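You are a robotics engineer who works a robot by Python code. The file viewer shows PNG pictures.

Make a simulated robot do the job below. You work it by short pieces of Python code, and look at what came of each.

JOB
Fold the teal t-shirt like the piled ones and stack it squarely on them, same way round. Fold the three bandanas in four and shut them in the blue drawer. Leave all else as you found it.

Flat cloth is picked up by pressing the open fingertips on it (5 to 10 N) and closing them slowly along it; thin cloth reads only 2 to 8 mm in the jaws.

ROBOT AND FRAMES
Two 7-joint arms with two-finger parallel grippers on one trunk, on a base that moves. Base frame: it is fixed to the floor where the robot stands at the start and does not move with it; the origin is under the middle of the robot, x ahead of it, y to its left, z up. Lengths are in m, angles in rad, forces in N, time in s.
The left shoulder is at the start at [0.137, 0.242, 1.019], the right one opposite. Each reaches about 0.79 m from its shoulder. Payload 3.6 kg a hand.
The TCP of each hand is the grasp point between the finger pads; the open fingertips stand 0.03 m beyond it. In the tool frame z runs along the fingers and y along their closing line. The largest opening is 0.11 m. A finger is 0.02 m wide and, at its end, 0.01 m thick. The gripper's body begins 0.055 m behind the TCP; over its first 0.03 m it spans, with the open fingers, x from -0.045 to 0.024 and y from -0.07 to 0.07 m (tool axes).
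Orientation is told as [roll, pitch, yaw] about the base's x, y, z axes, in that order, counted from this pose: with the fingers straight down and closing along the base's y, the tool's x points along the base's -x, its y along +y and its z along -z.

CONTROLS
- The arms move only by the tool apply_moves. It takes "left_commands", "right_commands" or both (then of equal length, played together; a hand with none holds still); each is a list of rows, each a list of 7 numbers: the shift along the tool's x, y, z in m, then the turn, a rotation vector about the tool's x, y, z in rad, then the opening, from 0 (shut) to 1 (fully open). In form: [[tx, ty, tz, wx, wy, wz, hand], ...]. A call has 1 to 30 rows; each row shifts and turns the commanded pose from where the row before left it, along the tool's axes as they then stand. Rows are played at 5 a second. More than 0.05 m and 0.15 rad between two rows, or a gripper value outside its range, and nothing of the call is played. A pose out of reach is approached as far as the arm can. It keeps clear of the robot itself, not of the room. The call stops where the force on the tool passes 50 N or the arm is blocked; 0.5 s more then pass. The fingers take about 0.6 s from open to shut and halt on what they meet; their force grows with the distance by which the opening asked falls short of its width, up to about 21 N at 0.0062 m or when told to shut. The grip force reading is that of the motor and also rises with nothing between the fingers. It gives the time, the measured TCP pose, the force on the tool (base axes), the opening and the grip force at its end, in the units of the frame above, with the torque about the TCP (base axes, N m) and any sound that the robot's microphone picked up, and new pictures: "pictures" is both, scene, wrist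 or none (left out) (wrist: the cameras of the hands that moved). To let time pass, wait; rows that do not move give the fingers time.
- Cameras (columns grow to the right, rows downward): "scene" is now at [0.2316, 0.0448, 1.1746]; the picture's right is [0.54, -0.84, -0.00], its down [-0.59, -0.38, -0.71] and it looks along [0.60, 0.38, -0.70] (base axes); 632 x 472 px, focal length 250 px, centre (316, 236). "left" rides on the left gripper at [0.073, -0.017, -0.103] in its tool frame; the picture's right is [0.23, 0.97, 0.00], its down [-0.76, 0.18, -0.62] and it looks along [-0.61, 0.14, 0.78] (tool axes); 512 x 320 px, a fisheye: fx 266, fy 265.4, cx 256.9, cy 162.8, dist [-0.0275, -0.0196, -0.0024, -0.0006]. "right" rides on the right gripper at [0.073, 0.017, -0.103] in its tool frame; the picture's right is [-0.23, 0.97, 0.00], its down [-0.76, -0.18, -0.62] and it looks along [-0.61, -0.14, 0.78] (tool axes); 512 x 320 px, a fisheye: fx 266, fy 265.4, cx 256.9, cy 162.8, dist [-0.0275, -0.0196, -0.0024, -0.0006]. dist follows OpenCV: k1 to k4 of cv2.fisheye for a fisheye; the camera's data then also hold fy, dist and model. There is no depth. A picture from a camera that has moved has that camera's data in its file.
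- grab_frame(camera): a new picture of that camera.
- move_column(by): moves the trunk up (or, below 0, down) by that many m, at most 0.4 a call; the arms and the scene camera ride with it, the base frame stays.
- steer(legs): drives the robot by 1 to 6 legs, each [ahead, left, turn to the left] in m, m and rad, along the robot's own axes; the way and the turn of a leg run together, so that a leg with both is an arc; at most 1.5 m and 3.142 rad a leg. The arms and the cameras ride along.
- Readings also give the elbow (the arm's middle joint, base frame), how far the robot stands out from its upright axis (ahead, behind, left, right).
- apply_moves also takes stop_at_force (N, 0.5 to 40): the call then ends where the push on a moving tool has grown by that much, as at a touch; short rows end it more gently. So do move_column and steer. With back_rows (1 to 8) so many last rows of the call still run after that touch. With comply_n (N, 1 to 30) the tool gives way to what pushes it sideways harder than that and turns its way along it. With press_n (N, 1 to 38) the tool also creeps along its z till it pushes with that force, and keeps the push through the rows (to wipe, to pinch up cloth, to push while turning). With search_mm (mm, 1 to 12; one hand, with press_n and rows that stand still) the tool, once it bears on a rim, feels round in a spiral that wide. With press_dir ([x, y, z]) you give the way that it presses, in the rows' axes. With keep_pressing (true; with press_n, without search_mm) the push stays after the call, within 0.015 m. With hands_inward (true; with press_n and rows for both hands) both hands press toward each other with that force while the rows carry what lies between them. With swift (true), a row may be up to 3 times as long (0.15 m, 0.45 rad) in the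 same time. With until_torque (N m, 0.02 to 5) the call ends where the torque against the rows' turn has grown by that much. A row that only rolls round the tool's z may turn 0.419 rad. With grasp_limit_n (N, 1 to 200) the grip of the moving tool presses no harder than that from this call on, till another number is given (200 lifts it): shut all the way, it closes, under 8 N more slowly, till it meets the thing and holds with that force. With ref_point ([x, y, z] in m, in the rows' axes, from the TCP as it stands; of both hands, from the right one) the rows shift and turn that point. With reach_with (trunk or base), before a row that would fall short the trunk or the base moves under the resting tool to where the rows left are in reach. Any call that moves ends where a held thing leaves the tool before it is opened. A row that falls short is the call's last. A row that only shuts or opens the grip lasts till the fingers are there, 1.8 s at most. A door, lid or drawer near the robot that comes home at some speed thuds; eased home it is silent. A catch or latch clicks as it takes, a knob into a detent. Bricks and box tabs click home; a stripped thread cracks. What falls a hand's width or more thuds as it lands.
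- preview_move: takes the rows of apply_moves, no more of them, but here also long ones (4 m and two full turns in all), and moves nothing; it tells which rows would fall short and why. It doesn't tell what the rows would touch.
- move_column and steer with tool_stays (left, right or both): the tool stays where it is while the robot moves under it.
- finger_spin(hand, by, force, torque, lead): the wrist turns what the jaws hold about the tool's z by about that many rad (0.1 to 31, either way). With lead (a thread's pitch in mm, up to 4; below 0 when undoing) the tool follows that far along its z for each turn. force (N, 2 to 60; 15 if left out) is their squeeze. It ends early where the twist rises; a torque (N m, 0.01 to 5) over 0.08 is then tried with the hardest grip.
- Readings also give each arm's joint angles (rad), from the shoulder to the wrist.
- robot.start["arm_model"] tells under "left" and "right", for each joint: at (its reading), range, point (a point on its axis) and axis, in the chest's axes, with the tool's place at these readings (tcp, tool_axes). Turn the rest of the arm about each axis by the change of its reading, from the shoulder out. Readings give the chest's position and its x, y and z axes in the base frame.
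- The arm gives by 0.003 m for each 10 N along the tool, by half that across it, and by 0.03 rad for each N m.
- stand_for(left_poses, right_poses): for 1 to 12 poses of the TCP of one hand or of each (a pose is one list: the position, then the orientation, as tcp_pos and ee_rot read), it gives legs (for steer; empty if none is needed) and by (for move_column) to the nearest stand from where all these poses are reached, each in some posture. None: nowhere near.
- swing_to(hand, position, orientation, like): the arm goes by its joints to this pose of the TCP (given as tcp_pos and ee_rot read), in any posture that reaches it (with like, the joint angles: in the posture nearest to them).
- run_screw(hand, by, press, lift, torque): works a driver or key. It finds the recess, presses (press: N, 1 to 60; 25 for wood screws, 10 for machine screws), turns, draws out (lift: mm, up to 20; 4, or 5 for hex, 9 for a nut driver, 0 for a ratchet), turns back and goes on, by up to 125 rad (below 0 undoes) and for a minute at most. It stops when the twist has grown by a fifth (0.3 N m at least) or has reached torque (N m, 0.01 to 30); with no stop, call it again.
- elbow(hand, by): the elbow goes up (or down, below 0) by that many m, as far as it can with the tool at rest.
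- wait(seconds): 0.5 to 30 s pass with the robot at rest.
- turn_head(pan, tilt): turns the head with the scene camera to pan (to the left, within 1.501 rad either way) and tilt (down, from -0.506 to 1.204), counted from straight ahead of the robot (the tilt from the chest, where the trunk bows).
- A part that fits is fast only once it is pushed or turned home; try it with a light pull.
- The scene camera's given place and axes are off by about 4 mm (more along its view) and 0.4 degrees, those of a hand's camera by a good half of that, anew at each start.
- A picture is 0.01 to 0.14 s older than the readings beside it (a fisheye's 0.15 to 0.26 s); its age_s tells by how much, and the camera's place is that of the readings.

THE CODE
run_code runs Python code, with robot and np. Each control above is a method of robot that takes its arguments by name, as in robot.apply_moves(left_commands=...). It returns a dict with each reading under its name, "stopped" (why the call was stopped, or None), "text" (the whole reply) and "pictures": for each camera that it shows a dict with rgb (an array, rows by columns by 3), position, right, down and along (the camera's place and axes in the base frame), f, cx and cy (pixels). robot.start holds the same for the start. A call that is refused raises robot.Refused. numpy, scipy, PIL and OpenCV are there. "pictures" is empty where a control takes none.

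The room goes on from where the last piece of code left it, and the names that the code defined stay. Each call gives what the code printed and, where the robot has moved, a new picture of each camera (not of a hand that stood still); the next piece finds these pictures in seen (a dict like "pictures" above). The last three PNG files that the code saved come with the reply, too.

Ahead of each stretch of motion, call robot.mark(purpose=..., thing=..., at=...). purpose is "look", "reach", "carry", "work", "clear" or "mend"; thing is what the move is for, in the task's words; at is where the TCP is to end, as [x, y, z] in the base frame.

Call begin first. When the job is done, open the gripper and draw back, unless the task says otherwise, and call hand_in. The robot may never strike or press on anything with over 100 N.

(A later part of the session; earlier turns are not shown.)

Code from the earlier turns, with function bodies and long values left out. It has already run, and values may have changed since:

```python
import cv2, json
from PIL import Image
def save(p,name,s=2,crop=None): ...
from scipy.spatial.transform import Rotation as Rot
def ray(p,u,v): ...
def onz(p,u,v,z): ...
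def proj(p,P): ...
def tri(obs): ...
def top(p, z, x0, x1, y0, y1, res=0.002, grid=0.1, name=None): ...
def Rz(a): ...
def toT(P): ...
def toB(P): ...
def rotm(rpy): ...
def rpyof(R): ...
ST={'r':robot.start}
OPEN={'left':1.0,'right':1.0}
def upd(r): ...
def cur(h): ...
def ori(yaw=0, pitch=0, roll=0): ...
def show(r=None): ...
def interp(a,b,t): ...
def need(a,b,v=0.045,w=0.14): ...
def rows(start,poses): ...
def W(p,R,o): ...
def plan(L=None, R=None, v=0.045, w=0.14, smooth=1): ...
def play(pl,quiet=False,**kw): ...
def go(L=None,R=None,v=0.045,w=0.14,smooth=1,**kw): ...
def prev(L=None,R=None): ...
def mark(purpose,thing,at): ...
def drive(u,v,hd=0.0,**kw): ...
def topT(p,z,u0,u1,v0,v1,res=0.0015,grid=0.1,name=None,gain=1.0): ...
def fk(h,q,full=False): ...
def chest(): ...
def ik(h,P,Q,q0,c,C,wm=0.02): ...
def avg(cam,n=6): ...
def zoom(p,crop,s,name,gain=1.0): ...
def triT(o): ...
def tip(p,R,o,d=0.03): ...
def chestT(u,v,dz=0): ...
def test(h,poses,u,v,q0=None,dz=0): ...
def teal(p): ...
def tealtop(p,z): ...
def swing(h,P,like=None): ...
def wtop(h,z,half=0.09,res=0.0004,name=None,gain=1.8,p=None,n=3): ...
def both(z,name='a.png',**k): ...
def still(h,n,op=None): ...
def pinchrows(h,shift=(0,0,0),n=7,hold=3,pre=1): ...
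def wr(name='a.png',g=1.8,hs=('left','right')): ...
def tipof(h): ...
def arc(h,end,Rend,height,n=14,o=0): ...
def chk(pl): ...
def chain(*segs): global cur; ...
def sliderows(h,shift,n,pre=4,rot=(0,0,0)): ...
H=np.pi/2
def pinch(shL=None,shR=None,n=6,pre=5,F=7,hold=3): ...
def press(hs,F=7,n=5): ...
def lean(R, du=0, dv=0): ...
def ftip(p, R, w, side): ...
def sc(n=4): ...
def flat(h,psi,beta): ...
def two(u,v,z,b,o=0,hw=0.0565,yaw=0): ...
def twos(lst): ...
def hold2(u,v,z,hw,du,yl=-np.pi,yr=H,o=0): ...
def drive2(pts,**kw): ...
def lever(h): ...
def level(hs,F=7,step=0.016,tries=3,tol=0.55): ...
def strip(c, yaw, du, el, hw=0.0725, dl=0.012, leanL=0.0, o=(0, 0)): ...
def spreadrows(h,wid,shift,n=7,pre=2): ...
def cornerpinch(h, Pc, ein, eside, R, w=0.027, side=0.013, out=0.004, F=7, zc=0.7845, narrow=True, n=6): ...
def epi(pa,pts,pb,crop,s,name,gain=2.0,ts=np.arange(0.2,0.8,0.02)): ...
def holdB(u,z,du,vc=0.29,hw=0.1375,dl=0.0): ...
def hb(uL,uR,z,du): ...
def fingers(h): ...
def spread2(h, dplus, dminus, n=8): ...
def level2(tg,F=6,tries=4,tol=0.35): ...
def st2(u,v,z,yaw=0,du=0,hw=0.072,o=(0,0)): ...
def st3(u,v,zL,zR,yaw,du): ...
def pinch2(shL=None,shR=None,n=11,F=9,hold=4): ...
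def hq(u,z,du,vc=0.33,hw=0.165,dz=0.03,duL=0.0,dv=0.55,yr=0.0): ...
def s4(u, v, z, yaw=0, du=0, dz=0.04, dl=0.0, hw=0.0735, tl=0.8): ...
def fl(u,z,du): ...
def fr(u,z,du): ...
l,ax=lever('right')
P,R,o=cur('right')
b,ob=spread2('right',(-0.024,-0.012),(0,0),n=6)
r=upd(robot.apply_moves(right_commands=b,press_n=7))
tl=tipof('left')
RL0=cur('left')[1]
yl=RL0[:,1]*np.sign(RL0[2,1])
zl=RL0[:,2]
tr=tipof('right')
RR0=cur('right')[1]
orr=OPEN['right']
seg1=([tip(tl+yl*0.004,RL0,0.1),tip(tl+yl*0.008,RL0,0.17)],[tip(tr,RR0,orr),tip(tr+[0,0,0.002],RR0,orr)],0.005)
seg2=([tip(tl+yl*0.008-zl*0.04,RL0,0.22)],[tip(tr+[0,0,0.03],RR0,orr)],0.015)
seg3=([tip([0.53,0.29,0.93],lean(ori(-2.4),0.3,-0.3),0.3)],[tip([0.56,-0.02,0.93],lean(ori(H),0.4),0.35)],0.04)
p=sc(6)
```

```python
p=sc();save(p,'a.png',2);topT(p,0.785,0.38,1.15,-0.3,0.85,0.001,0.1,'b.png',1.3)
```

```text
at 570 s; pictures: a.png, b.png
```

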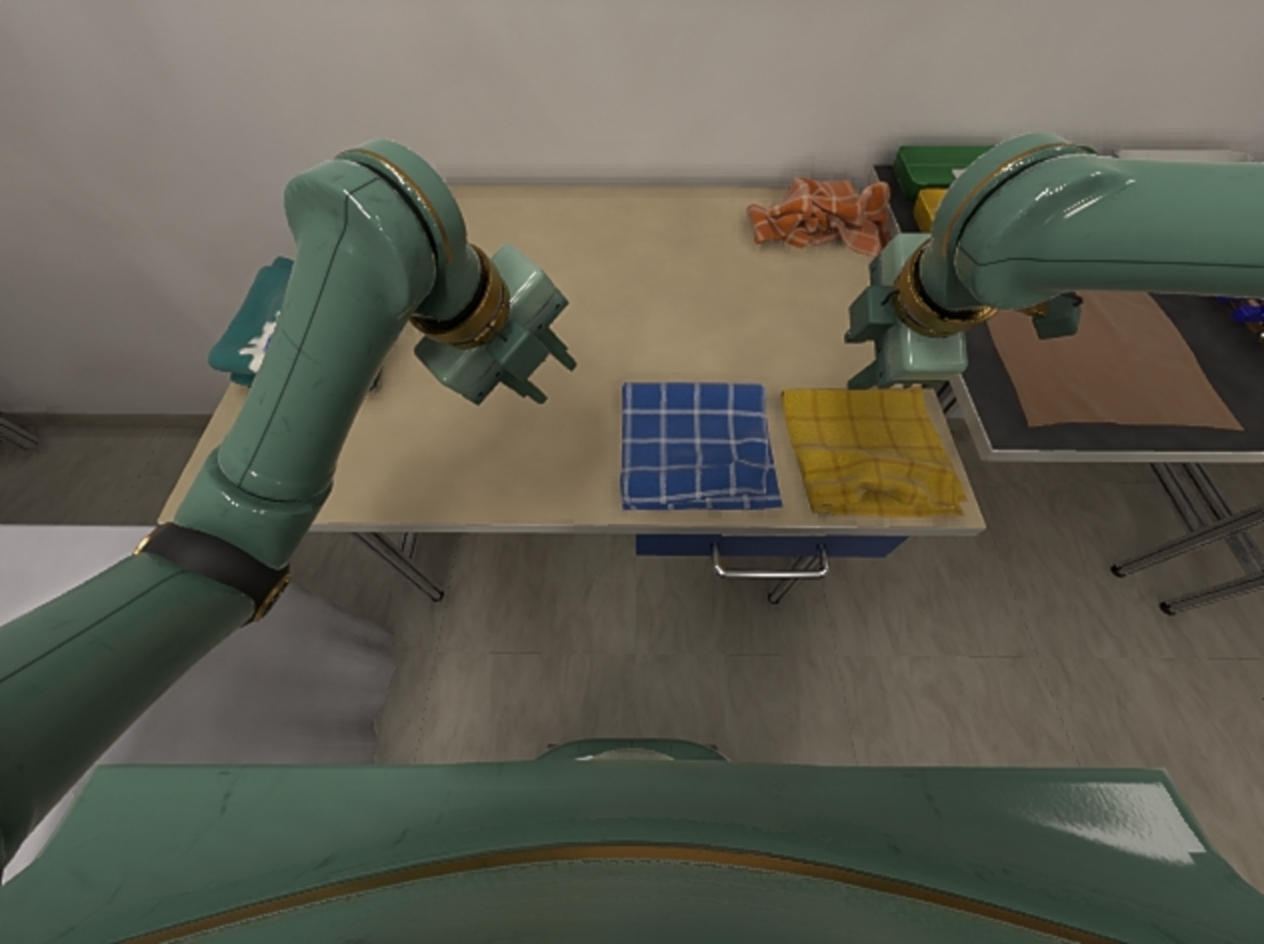

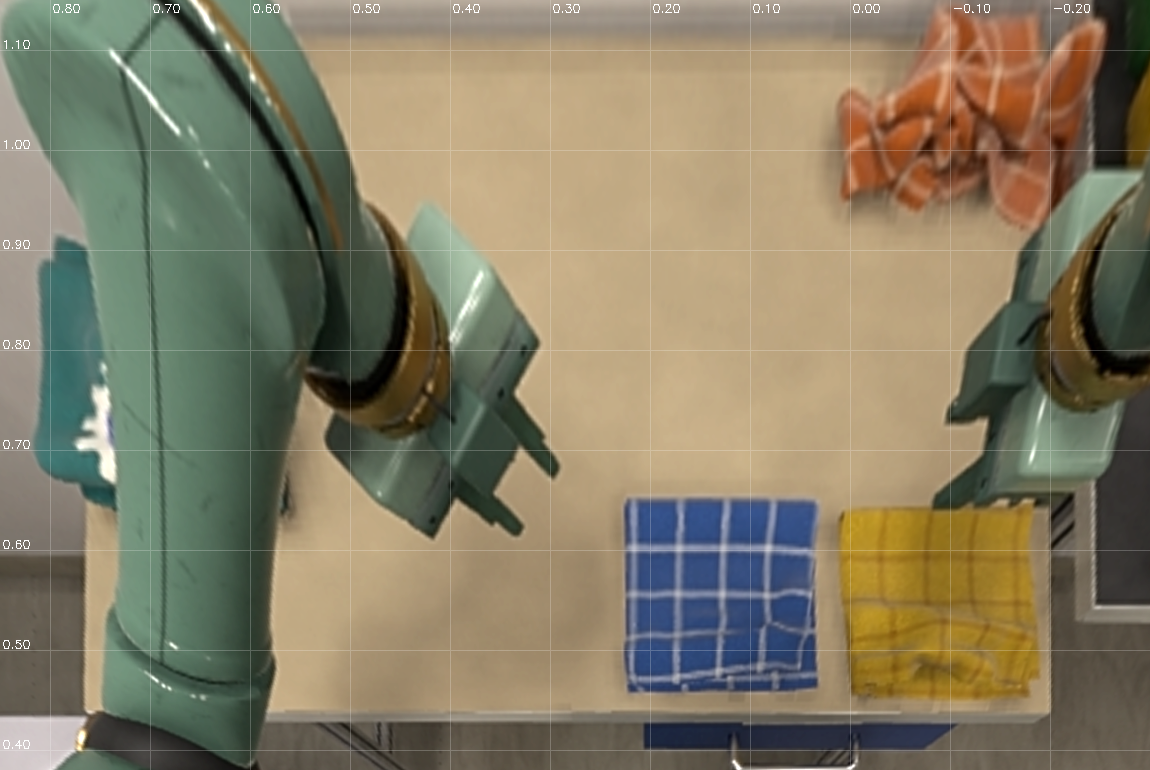

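```python
show()
p0=sc(10);zoom(p0,(360,75,460,145),12,'a.png',1.4)
pr=avg('right',6);save(np.clip(pr['rgb']*1.8,0,255),'b.png',2)
```

```text
left T [0.5206 0.2985 0.9578] rpy [ 0.423  0.019 -2.396] F [ 0.4 -0.3  0.2] w 0.0323 gf 0.1 elb [0.33 0.53 0.94] q [0.812, 0.295, -0.585, 2.072, 1.716, -2.496, -0.473]
right T [ 0.5487 -0.0197  0.9551] rpy [-0.391  0.007  1.575] F [-0.3  0.2  0.1] w 0.0386 gf 0.1 elb [ 0.34 -0.26  1.19] q [1.88, 0.923, -1.887, 2.087, 1.585, -1.447, 0.105]
t 570.4 stopped None | base T [0.0533 0.2083] 0.005 chest [0.1057 0.2082 1.1739] trunk [-0.288, 0.475]
   ["left joints allow a turn about the tool's z of: [2.618, -3.491]", "right joints allow a turn about the tool's z of: [2.793, -2.967]"]
at 570 s; pictures: a.png, b.png
```

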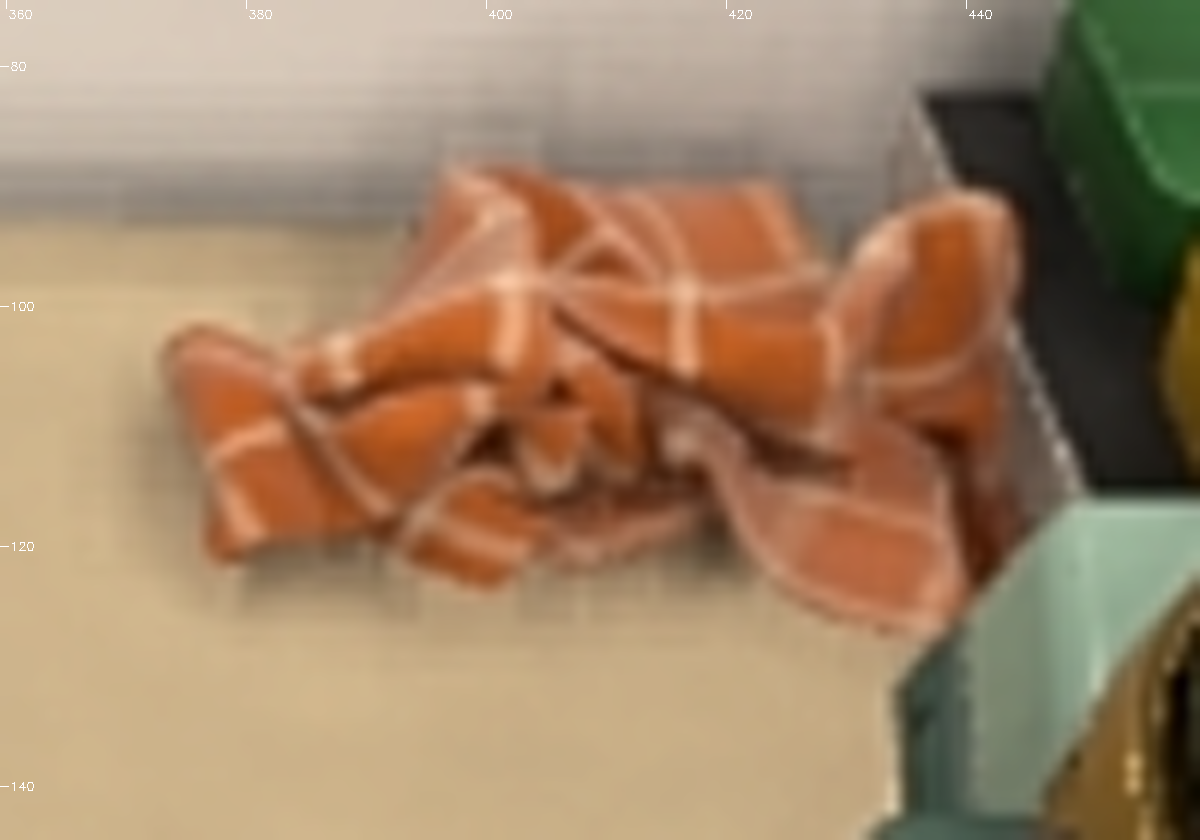

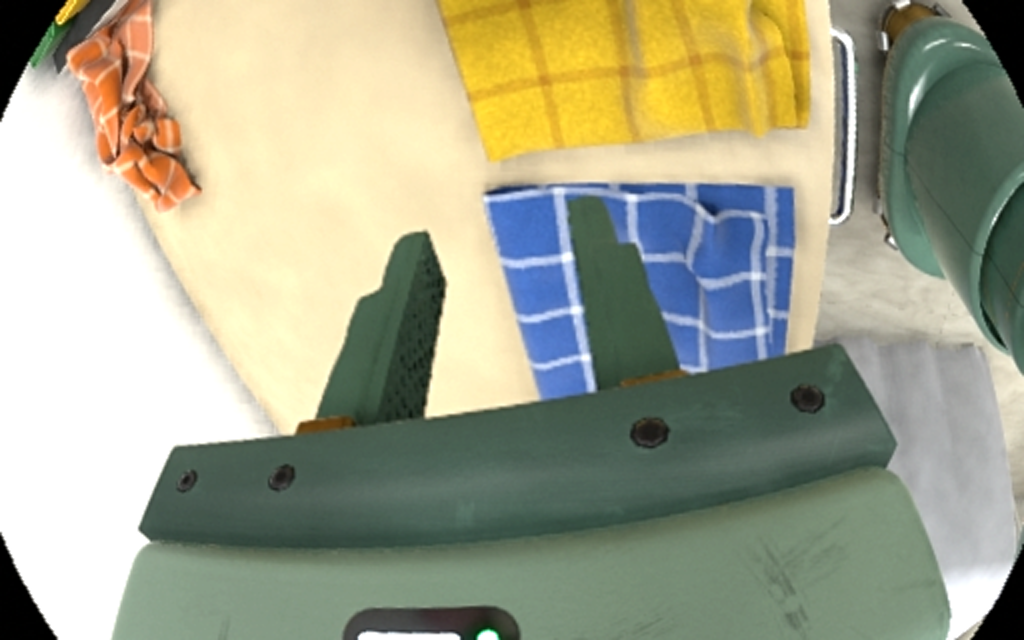

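```python
print([l for l in ST['r']['text'].split('\n') if 'stands' in l])
mark('reach','orange bandana',[0.76,-0.14,0.955])
drive(0.262,0.085)
p1=sc(10);save(p1,'a.png',2)
pr=avg('right',6);pl_=avg('left',6)
Image.fromarray(np.vstack([cv2.resize(np.clip(x['rgb']*1.6,0,255).astype(np.uint8),None,fx=2,fy=2,interpolation=cv2.INTER_CUBIC) for x in (pr,pl_)])).save('b.png')
```

```text
['stands out: [0.54, 0.32, 0.38, 0.54]']
left T [0.73   0.1725 0.9581] rpy [ 0.423  0.019 -2.403] F [ 0.1 -0.5 -0.3] w 0.0323 gf 0.0 elb [0.54 0.4  0.95] q [0.812, 0.295, -0.585, 2.072, 1.714, -2.496, -0.475]
right T [ 0.7561 -0.1459  0.9552] rpy [-0.389  0.006  1.568] F [-0.2  0.   0.3] w 0.0386 gf 0.1 elb [ 0.54 -0.39  1.19] q [1.88, 0.923, -1.887, 2.087, 1.585, -1.447, 0.105]
t 573.6 stopped None | base T [0.2544 0.0844] 0.0 chest [0.3143 0.0848 1.1742] trunk [-0.287, 0.476]
at 574 s; pictures: scene, right, left, a.png, b.png
```

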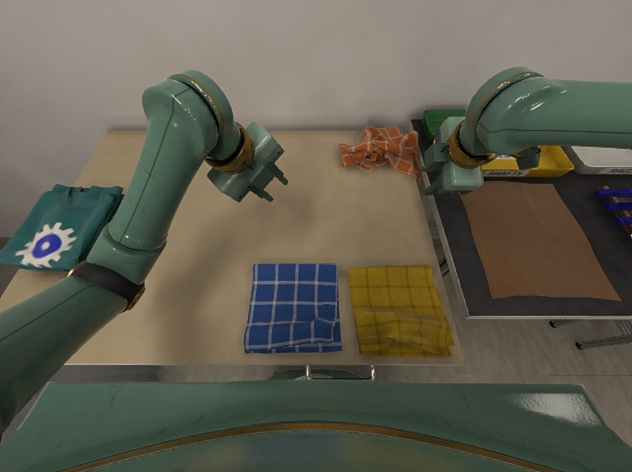

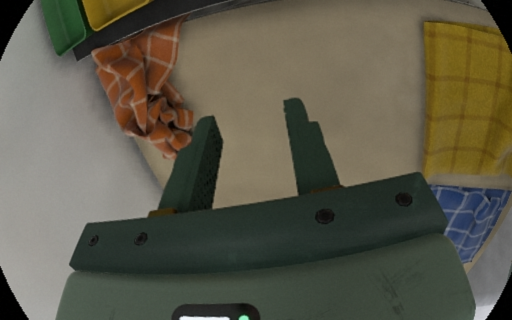

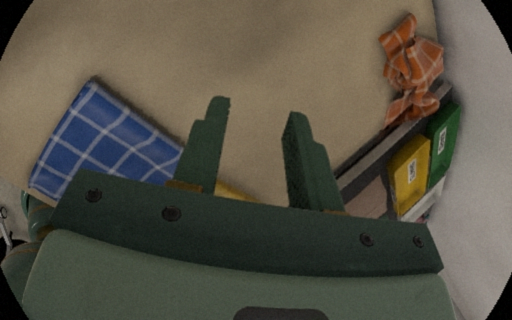

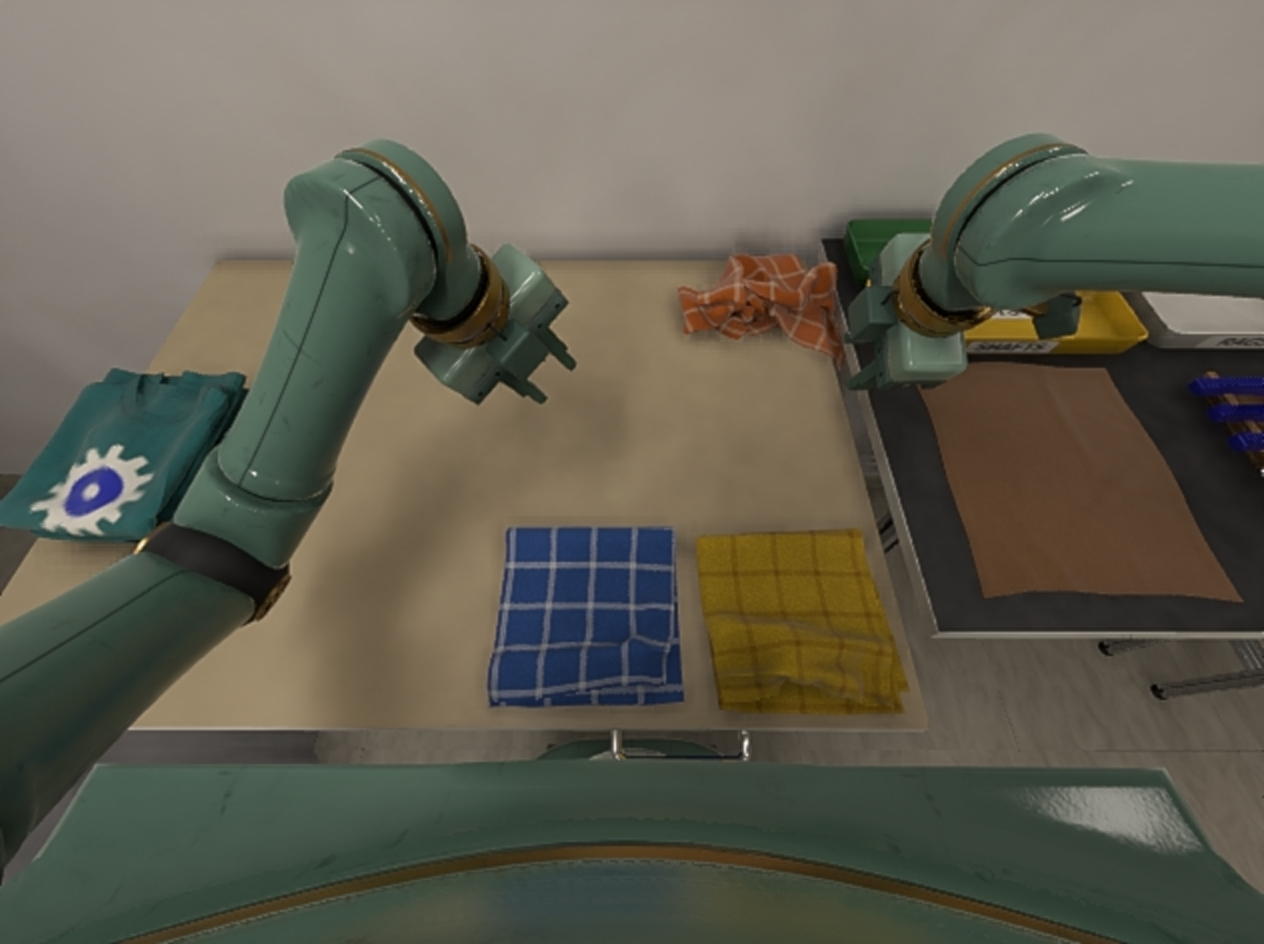

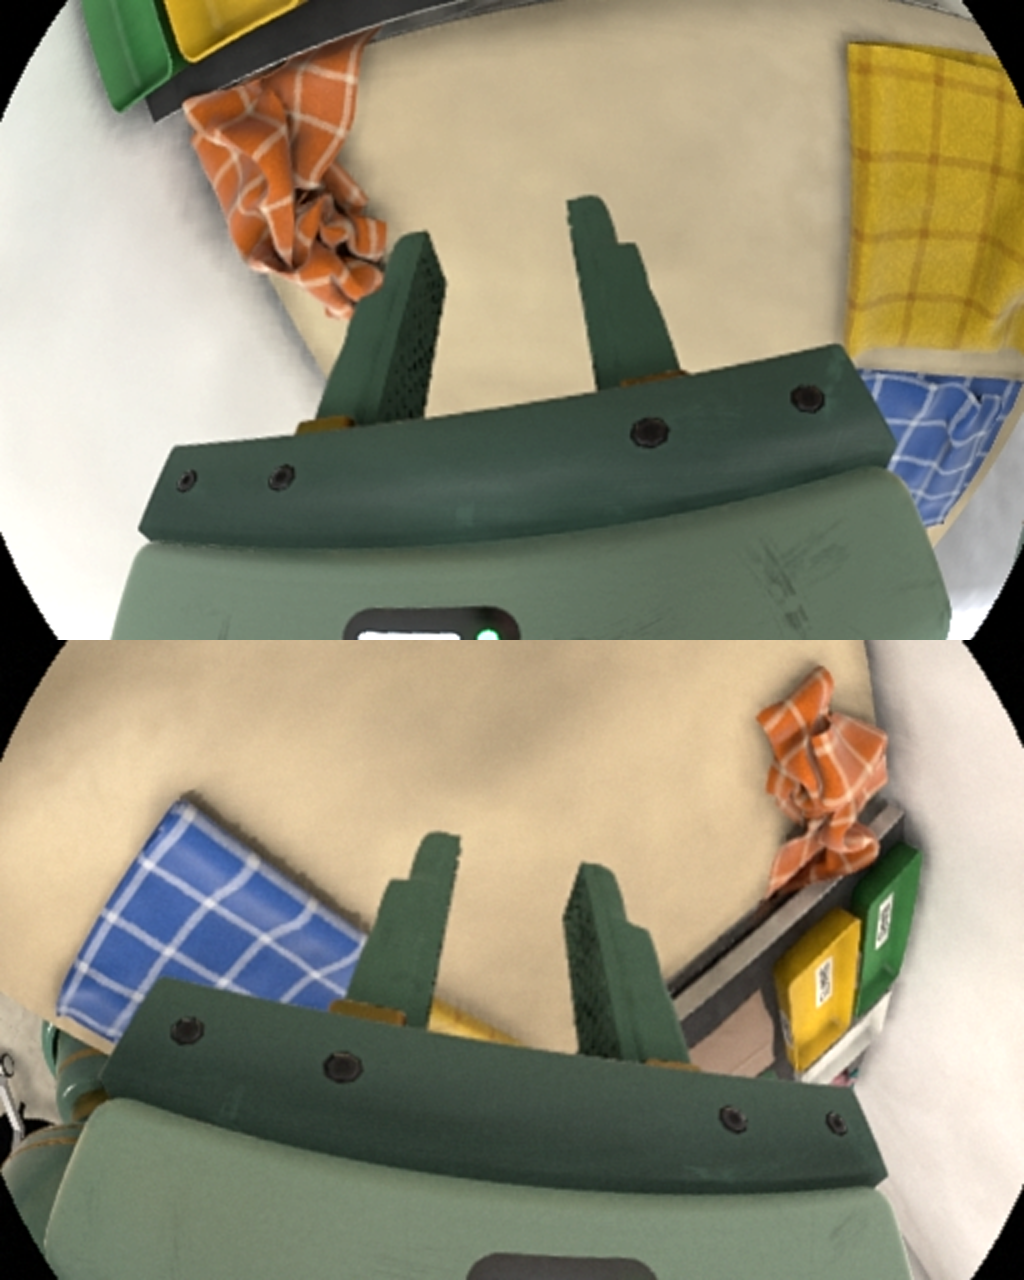

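```python
zoom(p1,(330,118,430,190),12,'a.png',1.4)
zoom(pr,(85,5,215,170),7,'b.png',1.6)
zoom(pl_,(365,5,465,145),8,'c.png',1.8)
```

```text
at 574 s; pictures: a.png, b.png, c.png
```

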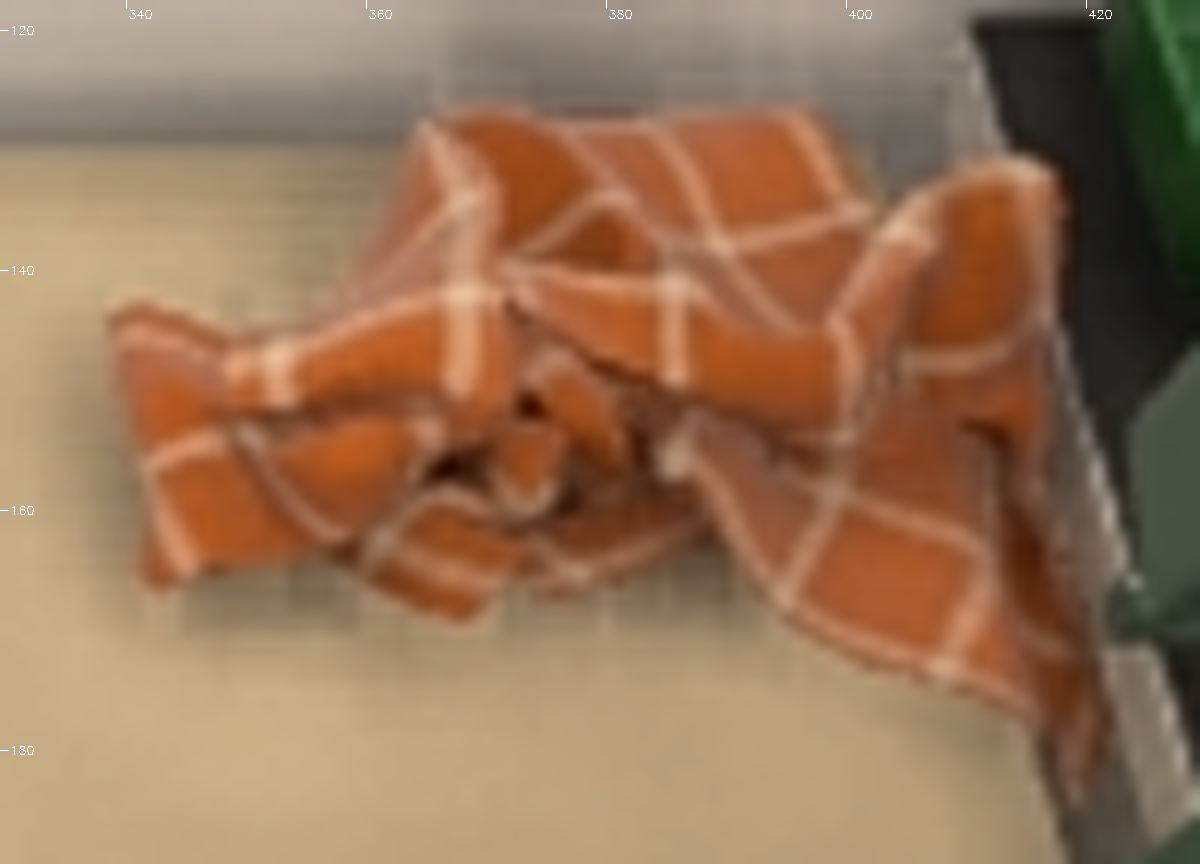

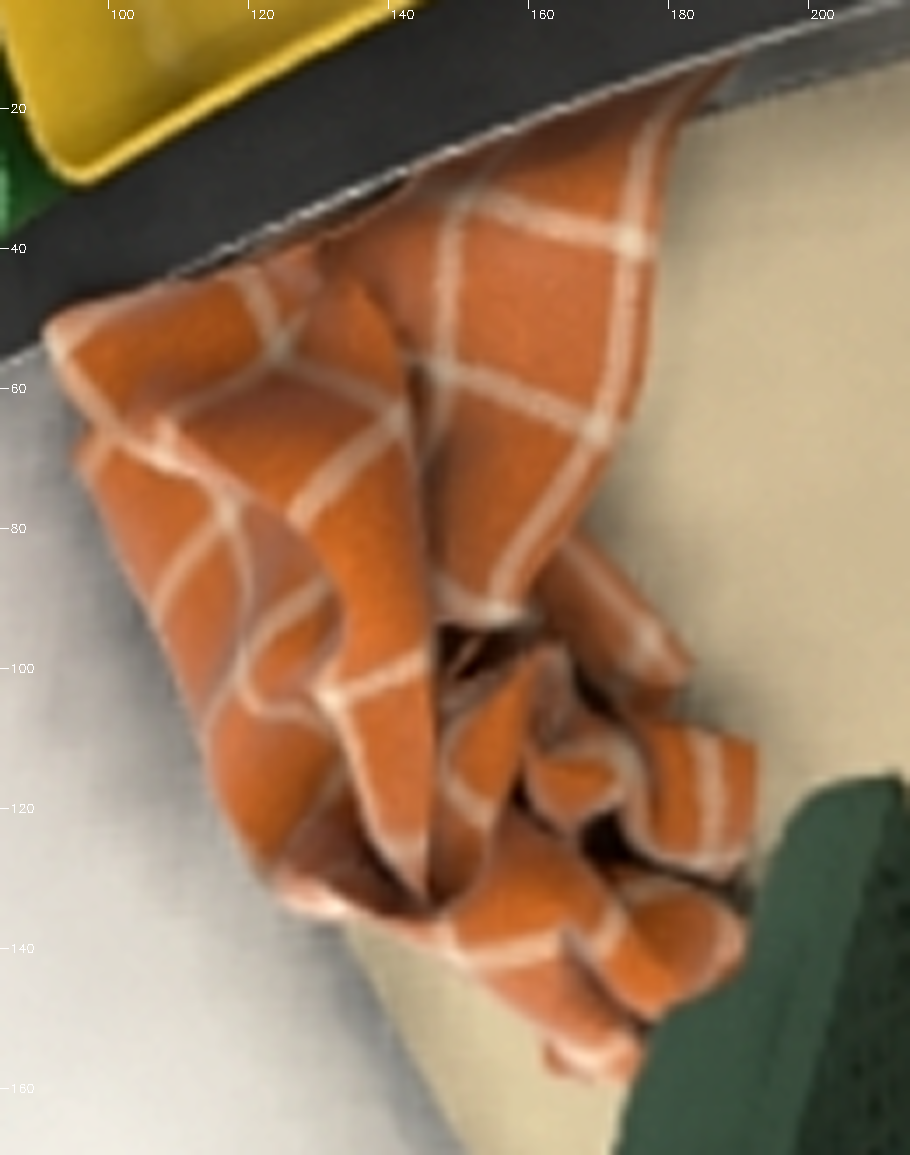

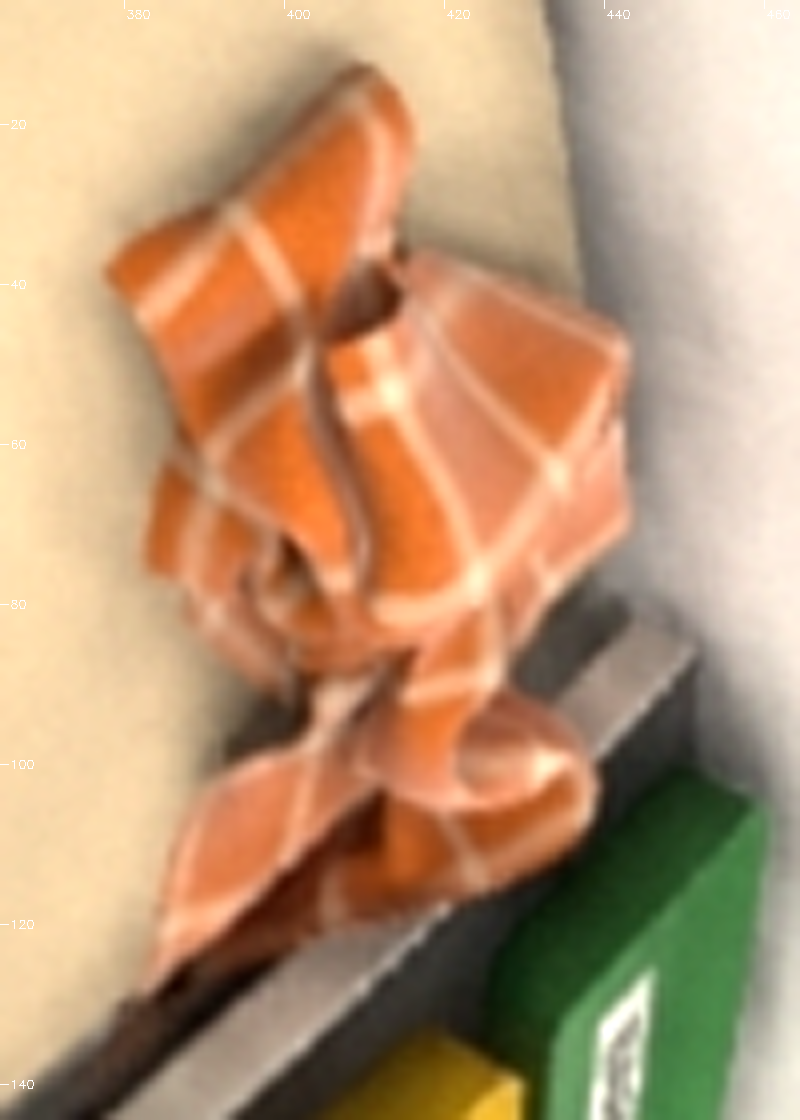

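```python
for nm,o in dict(tip=[(p1,342,166.5),(pl_,378,38.5),(p0,378,121)],far=[(p1,339,144),(pl_,409,13),(p0,373.5,103.5)],cross=[(p1,341.7,156),(pl_,394,31),(p0,377.5,113)],tab=[(p1,368,169),(pr,192,111),(pl_,383,76)],x1=[(p1,408.3,173),(pr,175,39.5)],x2=[(p1,395,167),(pr,170,66)],x3=[(p1,399,158),(pr,148,57)],x4=[(p1,411.5,163.5),(pr,151,33)],top=[(p1,368,142),(pl_,424,77)]).items():
    print(nm,triT(o))
print(toT(onz(p1,419,184,0.76)),toT(onz(p1,415,177,0.781)))
```

```text
tip (array([0.959 , 0.0061, 0.7788]), [0.0012, 0.0016, 0.0025])
far (array([1.0456, 0.0123, 0.7851]), [0.0021, 0.0042, 0.0024])
cross (array([0.9911, 0.0058, 0.7876]), [0.002, 0.0019, 0.0022])
tab (array([ 0.9516, -0.0715,  0.7765]), [0.0019, 0.0034, 0.0029])
x1 (array([ 0.9324, -0.1836,  0.7819]), [0.0019, 0.0019])
x2 (array([ 0.9566, -0.149 ,  0.7819]), [0.0021, 0.0021])
x3 (array([ 0.9985, -0.1693,  0.7768]), [0.0016, 0.0016])
x4 (array([ 0.9749, -0.2027,  0.7773]), [0.0016, 0.0016])
top (array([ 0.9883, -0.0616,  0.8417]), [0.0008, 0.0008])
[ 0.9074 -0.2174  0.76  ] [ 0.9152 -0.2     0.781 ]
at 574 s; pictures: none, as the robot has not moved
```

```python
def azR(az,beta,yaw=-np.pi): return Rz(az)@lean(ori(yaw),beta)
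q0=np.array(ST['r']['left_joint angles'])
for az,be in((-0.35,0.6),(-0.35,0.75),(-0.45,0.75),(-0.35,0.9)):
    R=azR(az,be);print(az,be)
    ps=[tip([0.86,0.06,0.90],R,0.5),tip([0.96,0.005,0.85],R,0.5),tip([0.985,-0.005,0.781],R,0.5)]
    test('left',ps,0.2544,0.0844,q0);prev(ps,None)
```

```text
-0.35 0.6
  l [0.844 0.066 0.925] err 0.000 0.00 [ 1.4   0.23 -1.42  1.52  1.2  -1.51 -1.73] marg 0.63 elb [0.63 0.37 1.07]
  l [0.944 0.011 0.875] err 0.001 0.00 [ 1.43 -0.25 -1.44  0.48  1.23 -1.01 -2.35] marg 0.15 elb [0.62 0.22 1.09]
  l [0.969 0.001 0.806] err 0.035 0.04 [ 1.33 -0.36 -1.37  0.21  1.12 -0.76 -2.56] marg 0.04 elb [0.59 0.19 1.07]
left hand would fall short: row 3 (row 3: joint 2 at its end (1 is at the shoulder); short by 0.062 m and 0.0 rad; the last pose is in reach with the trunk moved by -0.15 m; with reach_with the robot looks for a place from which the rows are in reach)
-0.35 0.75
  l [0.841 0.067 0.922] err 0.000 0.00 [ 1.32  0.28 -1.41  1.63  0.96 -1.45 -1.67] marg 0.68 elb [0.62 0.38 1.05]
  l [0.941 0.012 0.872] err 0.000 0.00 [ 1.38 -0.11 -1.49  0.77  0.97 -0.94 -2.09] marg 0.29 elb [0.62 0.26 1.07]
  l [0.966 0.002 0.803] err 0.021 0.02 [ 1.29 -0.36 -1.44  0.21  0.98 -0.59 -2.48] marg 0.04 elb [0.59 0.19 1.05]
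left hand would fall short: row 3 (row 3: joint 2 at its end (1 is at the shoulder); short by 0.033 m and 0.0 rad; the last pose is in reach with the trunk moved by -0.15 m; with reach_with the robot looks for a place from which the rows are in reach)
-0.45 0.75
  l [0.842 0.069 0.922] err 0.000 0.00 [ 1.34  0.31 -1.42  1.64  0.98 -1.34 -1.8 ] marg 0.71 elb [0.62 0.39 1.06]
  l [0.942 0.014 0.872] err 0.000 0.00 [ 1.39 -0.08 -1.52  0.79  1.06 -0.86 -2.24] marg 0.32 elb [0.63 0.27 1.07]
  l [0.967 0.004 0.803] err 0.020 0.02 [ 1.29 -0.33 -1.45  0.22  1.15 -0.55 -2.71] marg 0.07 elb [0.59 0.2  1.05]
left hand would fall short: row 3 (row 3: joint 2 at its end (1 is at the shoulder); short by 0.03 m and 0.0 rad; the last pose is in reach with the trunk moved by -0.15 m; with reach_with the robot looks for a place from which the rows are in reach)
-0.35 0.9
  l [0.838 0.068 0.919] err 0.000 0.00 [ 1.23  0.31 -1.39  1.7   0.71 -1.39 -1.63] marg 0.71 elb [0.61 0.39 1.03]
  l [0.938 0.013 0.869] err 0.000 0.00 [ 1.32 -0.04 -1.5   0.92  0.67 -0.87 -1.89] marg 0.36 elb [0.62 0.28 1.05]
  l [0.963 0.003 0.8  ] err 0.011 0.01 [ 1.24 -0.35 -1.49  0.22  0.68 -0.42 -2.25] marg 0.05 elb [0.58 0.19 1.04]
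left hand would fall short: row 3 (row 3: joint 2 at its end (1 is at the shoulder); short by 0.016 m and 0.0 rad; the last pose is in reach with the trunk moved by -0.1 m; with reach_with the robot looks for a place from which the rows are in reach)
at 574 s; pictures: scene
```

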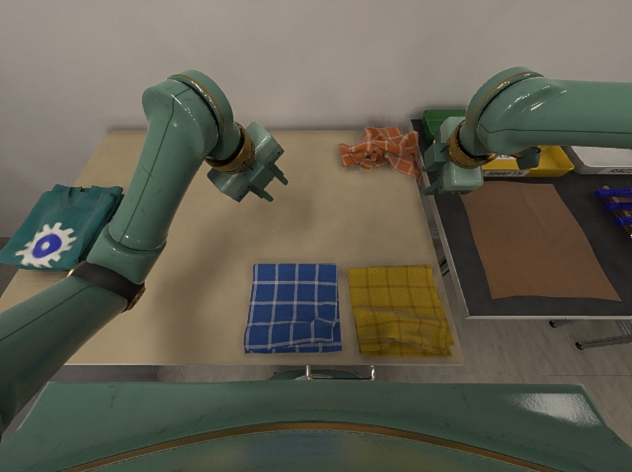

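```python
RA=azR(0.2,0.6,np.pi)
q0=np.array(ST['r']['right_joint angles'])
ps=[tip([0.88,-0.07,0.90],azR(0.1,0.5,2.4),0.45),tip([0.96,-0.008,0.845],RA,0.5)]
test('right',ps+[tip([0.98,-0.005,0.781],RA,0.5)],0.2544,0.0844,q0)
pl=plan(None,ps)
ok=chk(pl) and 'short' not in prev(None,ps+[tip([0.98,-0.005,0.781],RA,0.5)])['text']
if ok:
    mark('reach','orange bandana',ps[-1][0]);play(pl)
    pr2=avg('right',5);zoom(pr2,(130,10,390,200),5,'a.png',1.6);wtop('right',0.787,half=0.13,res=0.0003,name='b.png',p=pr2,gain=1.6)
```

```text
r [ 0.866 -0.071  0.926] err 0.000 0.00 [ 1.34  0.58 -1.27  1.62  1.34 -1.61 -1.01] marg 0.89 elb [ 0.59 -0.3   1.08]
  r [ 0.943 -0.011  0.87 ] err 0.000 0.00 [ 1.35  0.29 -1.39  1.11  1.15 -1.17 -2.08] marg 0.69 elb [ 0.62 -0.22  1.06]
  r [ 0.963 -0.008  0.806] err 0.000 0.00 [ 1.31  0.13 -1.45  0.75  1.13 -0.92 -2.29] marg 0.54 elb [ 0.62 -0.17  1.05]
every row is in reach
every row is in reach
left T [0.7307 0.1723 0.9577] rpy [ 0.423  0.019 -2.403] F [ 0.4 -0.3 -0.1] w 0.0323 gf 0.1 elb [0.54 0.4  0.94] q [0.815, 0.297, -0.586, 2.073, 1.719, -2.498, -0.469]
right T [ 0.9442 -0.0116  0.8691] rpy [ 0.     0.604 -2.938] F [-0.3  0.2  0.2] w 0.0532 gf 0.0 elb [ 0.64 -0.22  1.12] q [1.602, 0.286, -1.855, 1.127, 1.333, -0.923, -1.967]
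t 576.8 stopped None | base T [0.2544 0.0844] 0.0 chest [0.3156 0.085  1.1729] trunk [-0.287, 0.476]
   ["right joints allow a turn about the tool's z of: [5.934, -1.047]"]
at 577 s; pictures: scene, right, a.png, b.png
```

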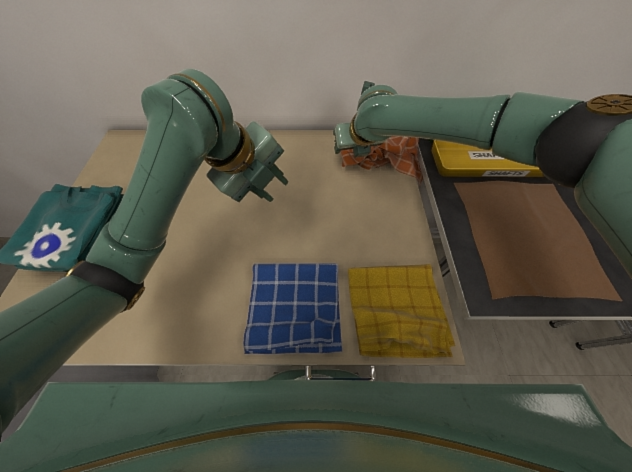

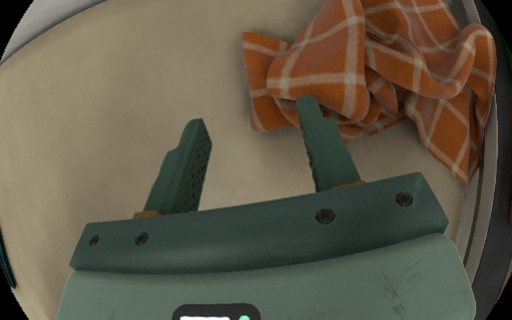

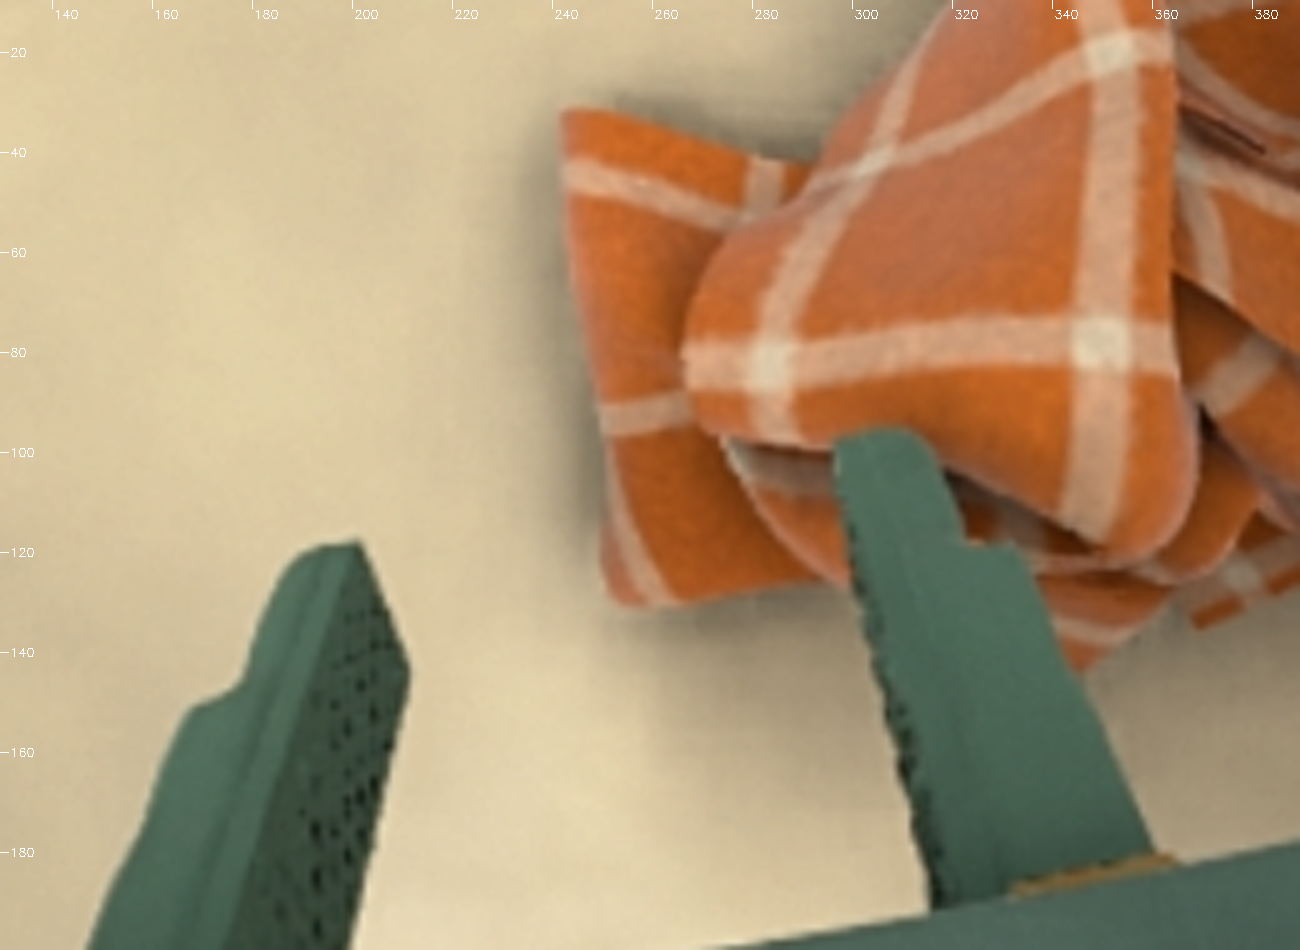

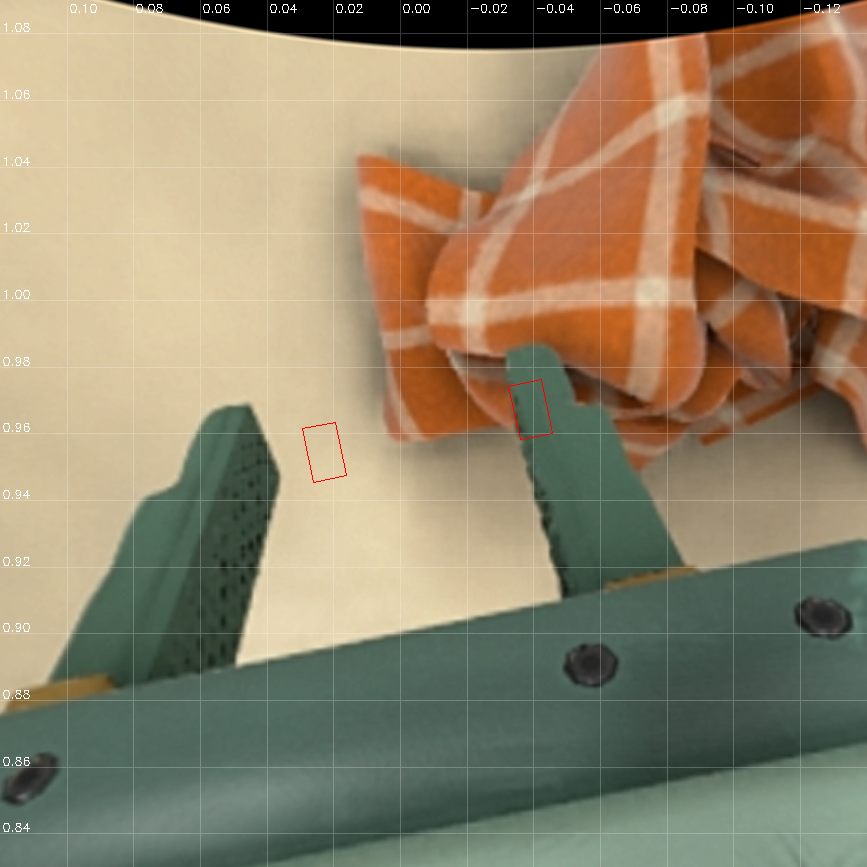

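```python
RA=azR(0.1,0.6,np.pi)
mark('reach','orange bandana',tip([0.976,0.002,0.787],RA,0)[0])
play(chain((None,[tip([0.962,0.002,0.81],RA,0.04/0.11)],0.03),(None,[tip([0.976,0.002,0.789],RA,0.04/0.11)],0.012)),quiet=True)
show()
d=[float(x) for x in cur('right')[1].T@np.array([0,0,-1.])]
r=upd(robot.apply_moves(right_commands=still('right',3)+pinchrows('right',(0,-0.004,0),n=6,hold=3,pre=0),press_n=5,press_dir=d));OPEN['right']=0
show();wr('a.png',1.6,('right',))
```

```text
left T [0.7307 0.1723 0.9578] rpy [ 0.423  0.019 -2.403] F [ 0.3 -0.5 -0.1] w 0.0323 gf 0.0 elb [0.54 0.4  0.94] q [0.815, 0.297, -0.586, 2.073, 1.719, -2.498, -0.471]
right T [0.9589 0.0003 0.8141] rpy [-0.001  0.597 -3.043] F [-0.1 -0.1  0.3] w 0.0401 gf 0.1 elb [ 0.63 -0.17  1.08] q [1.475, 0.117, -1.85, 0.819, 1.3, -0.859, -1.976]
t 578.4 stopped None | base T [0.2544 0.0844] 0.0 chest [0.3155 0.085  1.1729] trunk [-0.287, 0.476]
   ["right joints allow a turn about the tool's z of: [5.236, -1.047]"]
left T [0.7302 0.1723 0.958 ] rpy [ 0.423  0.019 -2.403] F [ 0.3 -0.4 -0.2] w 0.0323 gf 0.0 elb [0.54 0.4  0.94] q [0.815, 0.297, -0.586, 2.073, 1.719, -2.496, -0.471]
right T [ 0.9585 -0.004   0.8128] rpy [ 0.004  0.604 -3.038] F [0.6 0.1 5.9] w 0.0057 gf 2.2 elb [ 0.63 -0.17  1.08] q [1.47, 0.129, -1.847, 0.829, 1.279, -0.853, -1.97]
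t 586.6 stopped None | base T [0.2544 0.0844] 0.0 chest [0.3151 0.0849 1.1731] trunk [-0.287, 0.476]
   ["right joints allow a turn about the tool's z of: [5.236, -1.047]"]
at 587 s; pictures: scene, right, a.png
```

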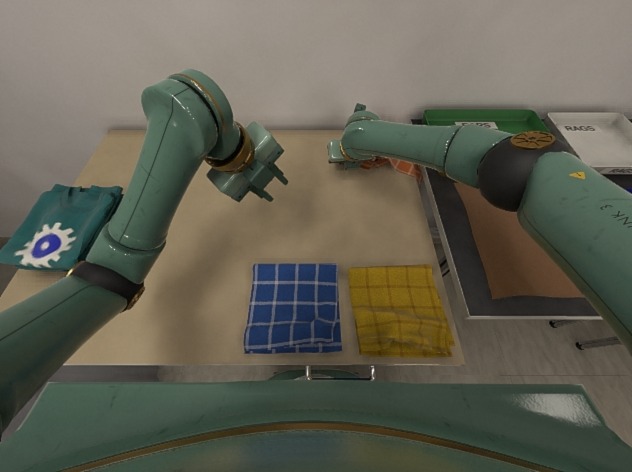

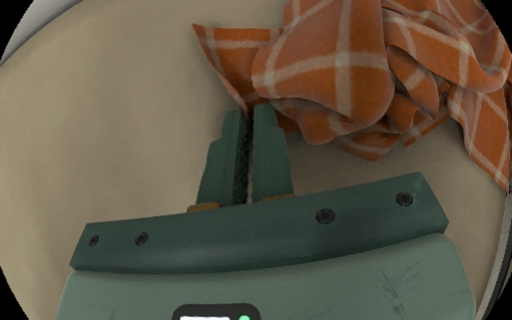

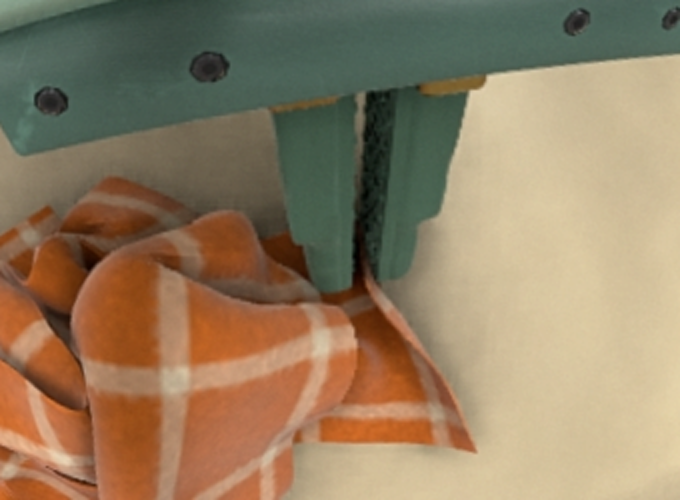

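```python
r=upd(robot.apply_moves(right_commands=still('right',2,0)));print(r['right_width'],r['right_grip_force'])
Rr=lambda yaw,du,dv=0: lean(ori(yaw),du,dv)
Rp=[tip([0.965,0.015,0.815],Rr(np.pi+0.25,0.55,0.1),0),tip([0.90,0.085,0.825],Rr(np.pi+0.7,0.4,0.2),0),tip([0.80,0.15,0.815],Rr(np.pi+1.05,0.15,0.2),0)]
Lp=[tip([0.72,0.24,0.94],Rr(-2.2,0.3,-0.2),0.3),tip([0.70,0.34,0.94],Rr(-1.9,0.25,-0.1),0.32),tip([0.69,0.42,0.94],Rr(-H,0.2,0),0.33)]
test('right',Rp,0.2544,0.0844,np.array(ST['r']['right_joint angles']))
pl=plan(Lp,Rp,v=0.03)
if chk(pl) and r['right_width']>0.001:
    mark('work','orange bandana',Rp[-1][0]);play(pl)
    p2=sc();zoom(p2,(230,100,450,260),5,'a.png',1.4);wr('b.png',1.6)
```

```text
0.0057 2.0
  r [0.949 0.012 0.84 ] err 0.000 0.00 [ 1.35  0.16 -1.42  0.92  1.16 -1.12 -2.19] marg 0.56 elb [ 0.63 -0.18  1.06]
  r [0.888 0.079 0.852] err 0.000 0.00 [ 1.37  0.15 -1.46  1.11  1.34 -1.27 -2.46] marg 0.54 elb [ 0.63 -0.17  1.06]
  r [0.796 0.144 0.844] err 0.000 0.00 [ 1.31  0.05 -1.41  1.21  1.54 -1.55 -2.59] marg 0.41 elb [ 0.62 -0.14  1.05]
every row is in reach
left T [0.6839 0.4204 0.9695] rpy [ 0.197  0.    -1.57 ] F [ 0.4 -0.4 -0.3] w 0.0353 gf 0.1 elb [0.44 0.59 1.05] q [0.716, 1.077, -0.405, 2.197, 2.037, -2.316, 0.045]
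right T [0.7964 0.145  0.8438] rpy [ 0.024  0.246 -2.092] F [-0.1  0.   0.3] w 0.0016 gf 21.0 elb [ 0.64 -0.14  1.11] q [1.56, 0.031, -1.805, 1.199, 1.765, -1.234, -2.623]
t 589.9 stopped None | base T [0.2544 0.0844] 0.0 chest [0.3155 0.0848 1.1734] trunk [-0.287, 0.476]
   ["left joints allow a turn about the tool's z of: [3.316, -2.967]", "right joints allow a turn about the tool's z of: [5.934, -0.349]"]
at 590 s; pictures: scene, right, left, a.png, b.png
```

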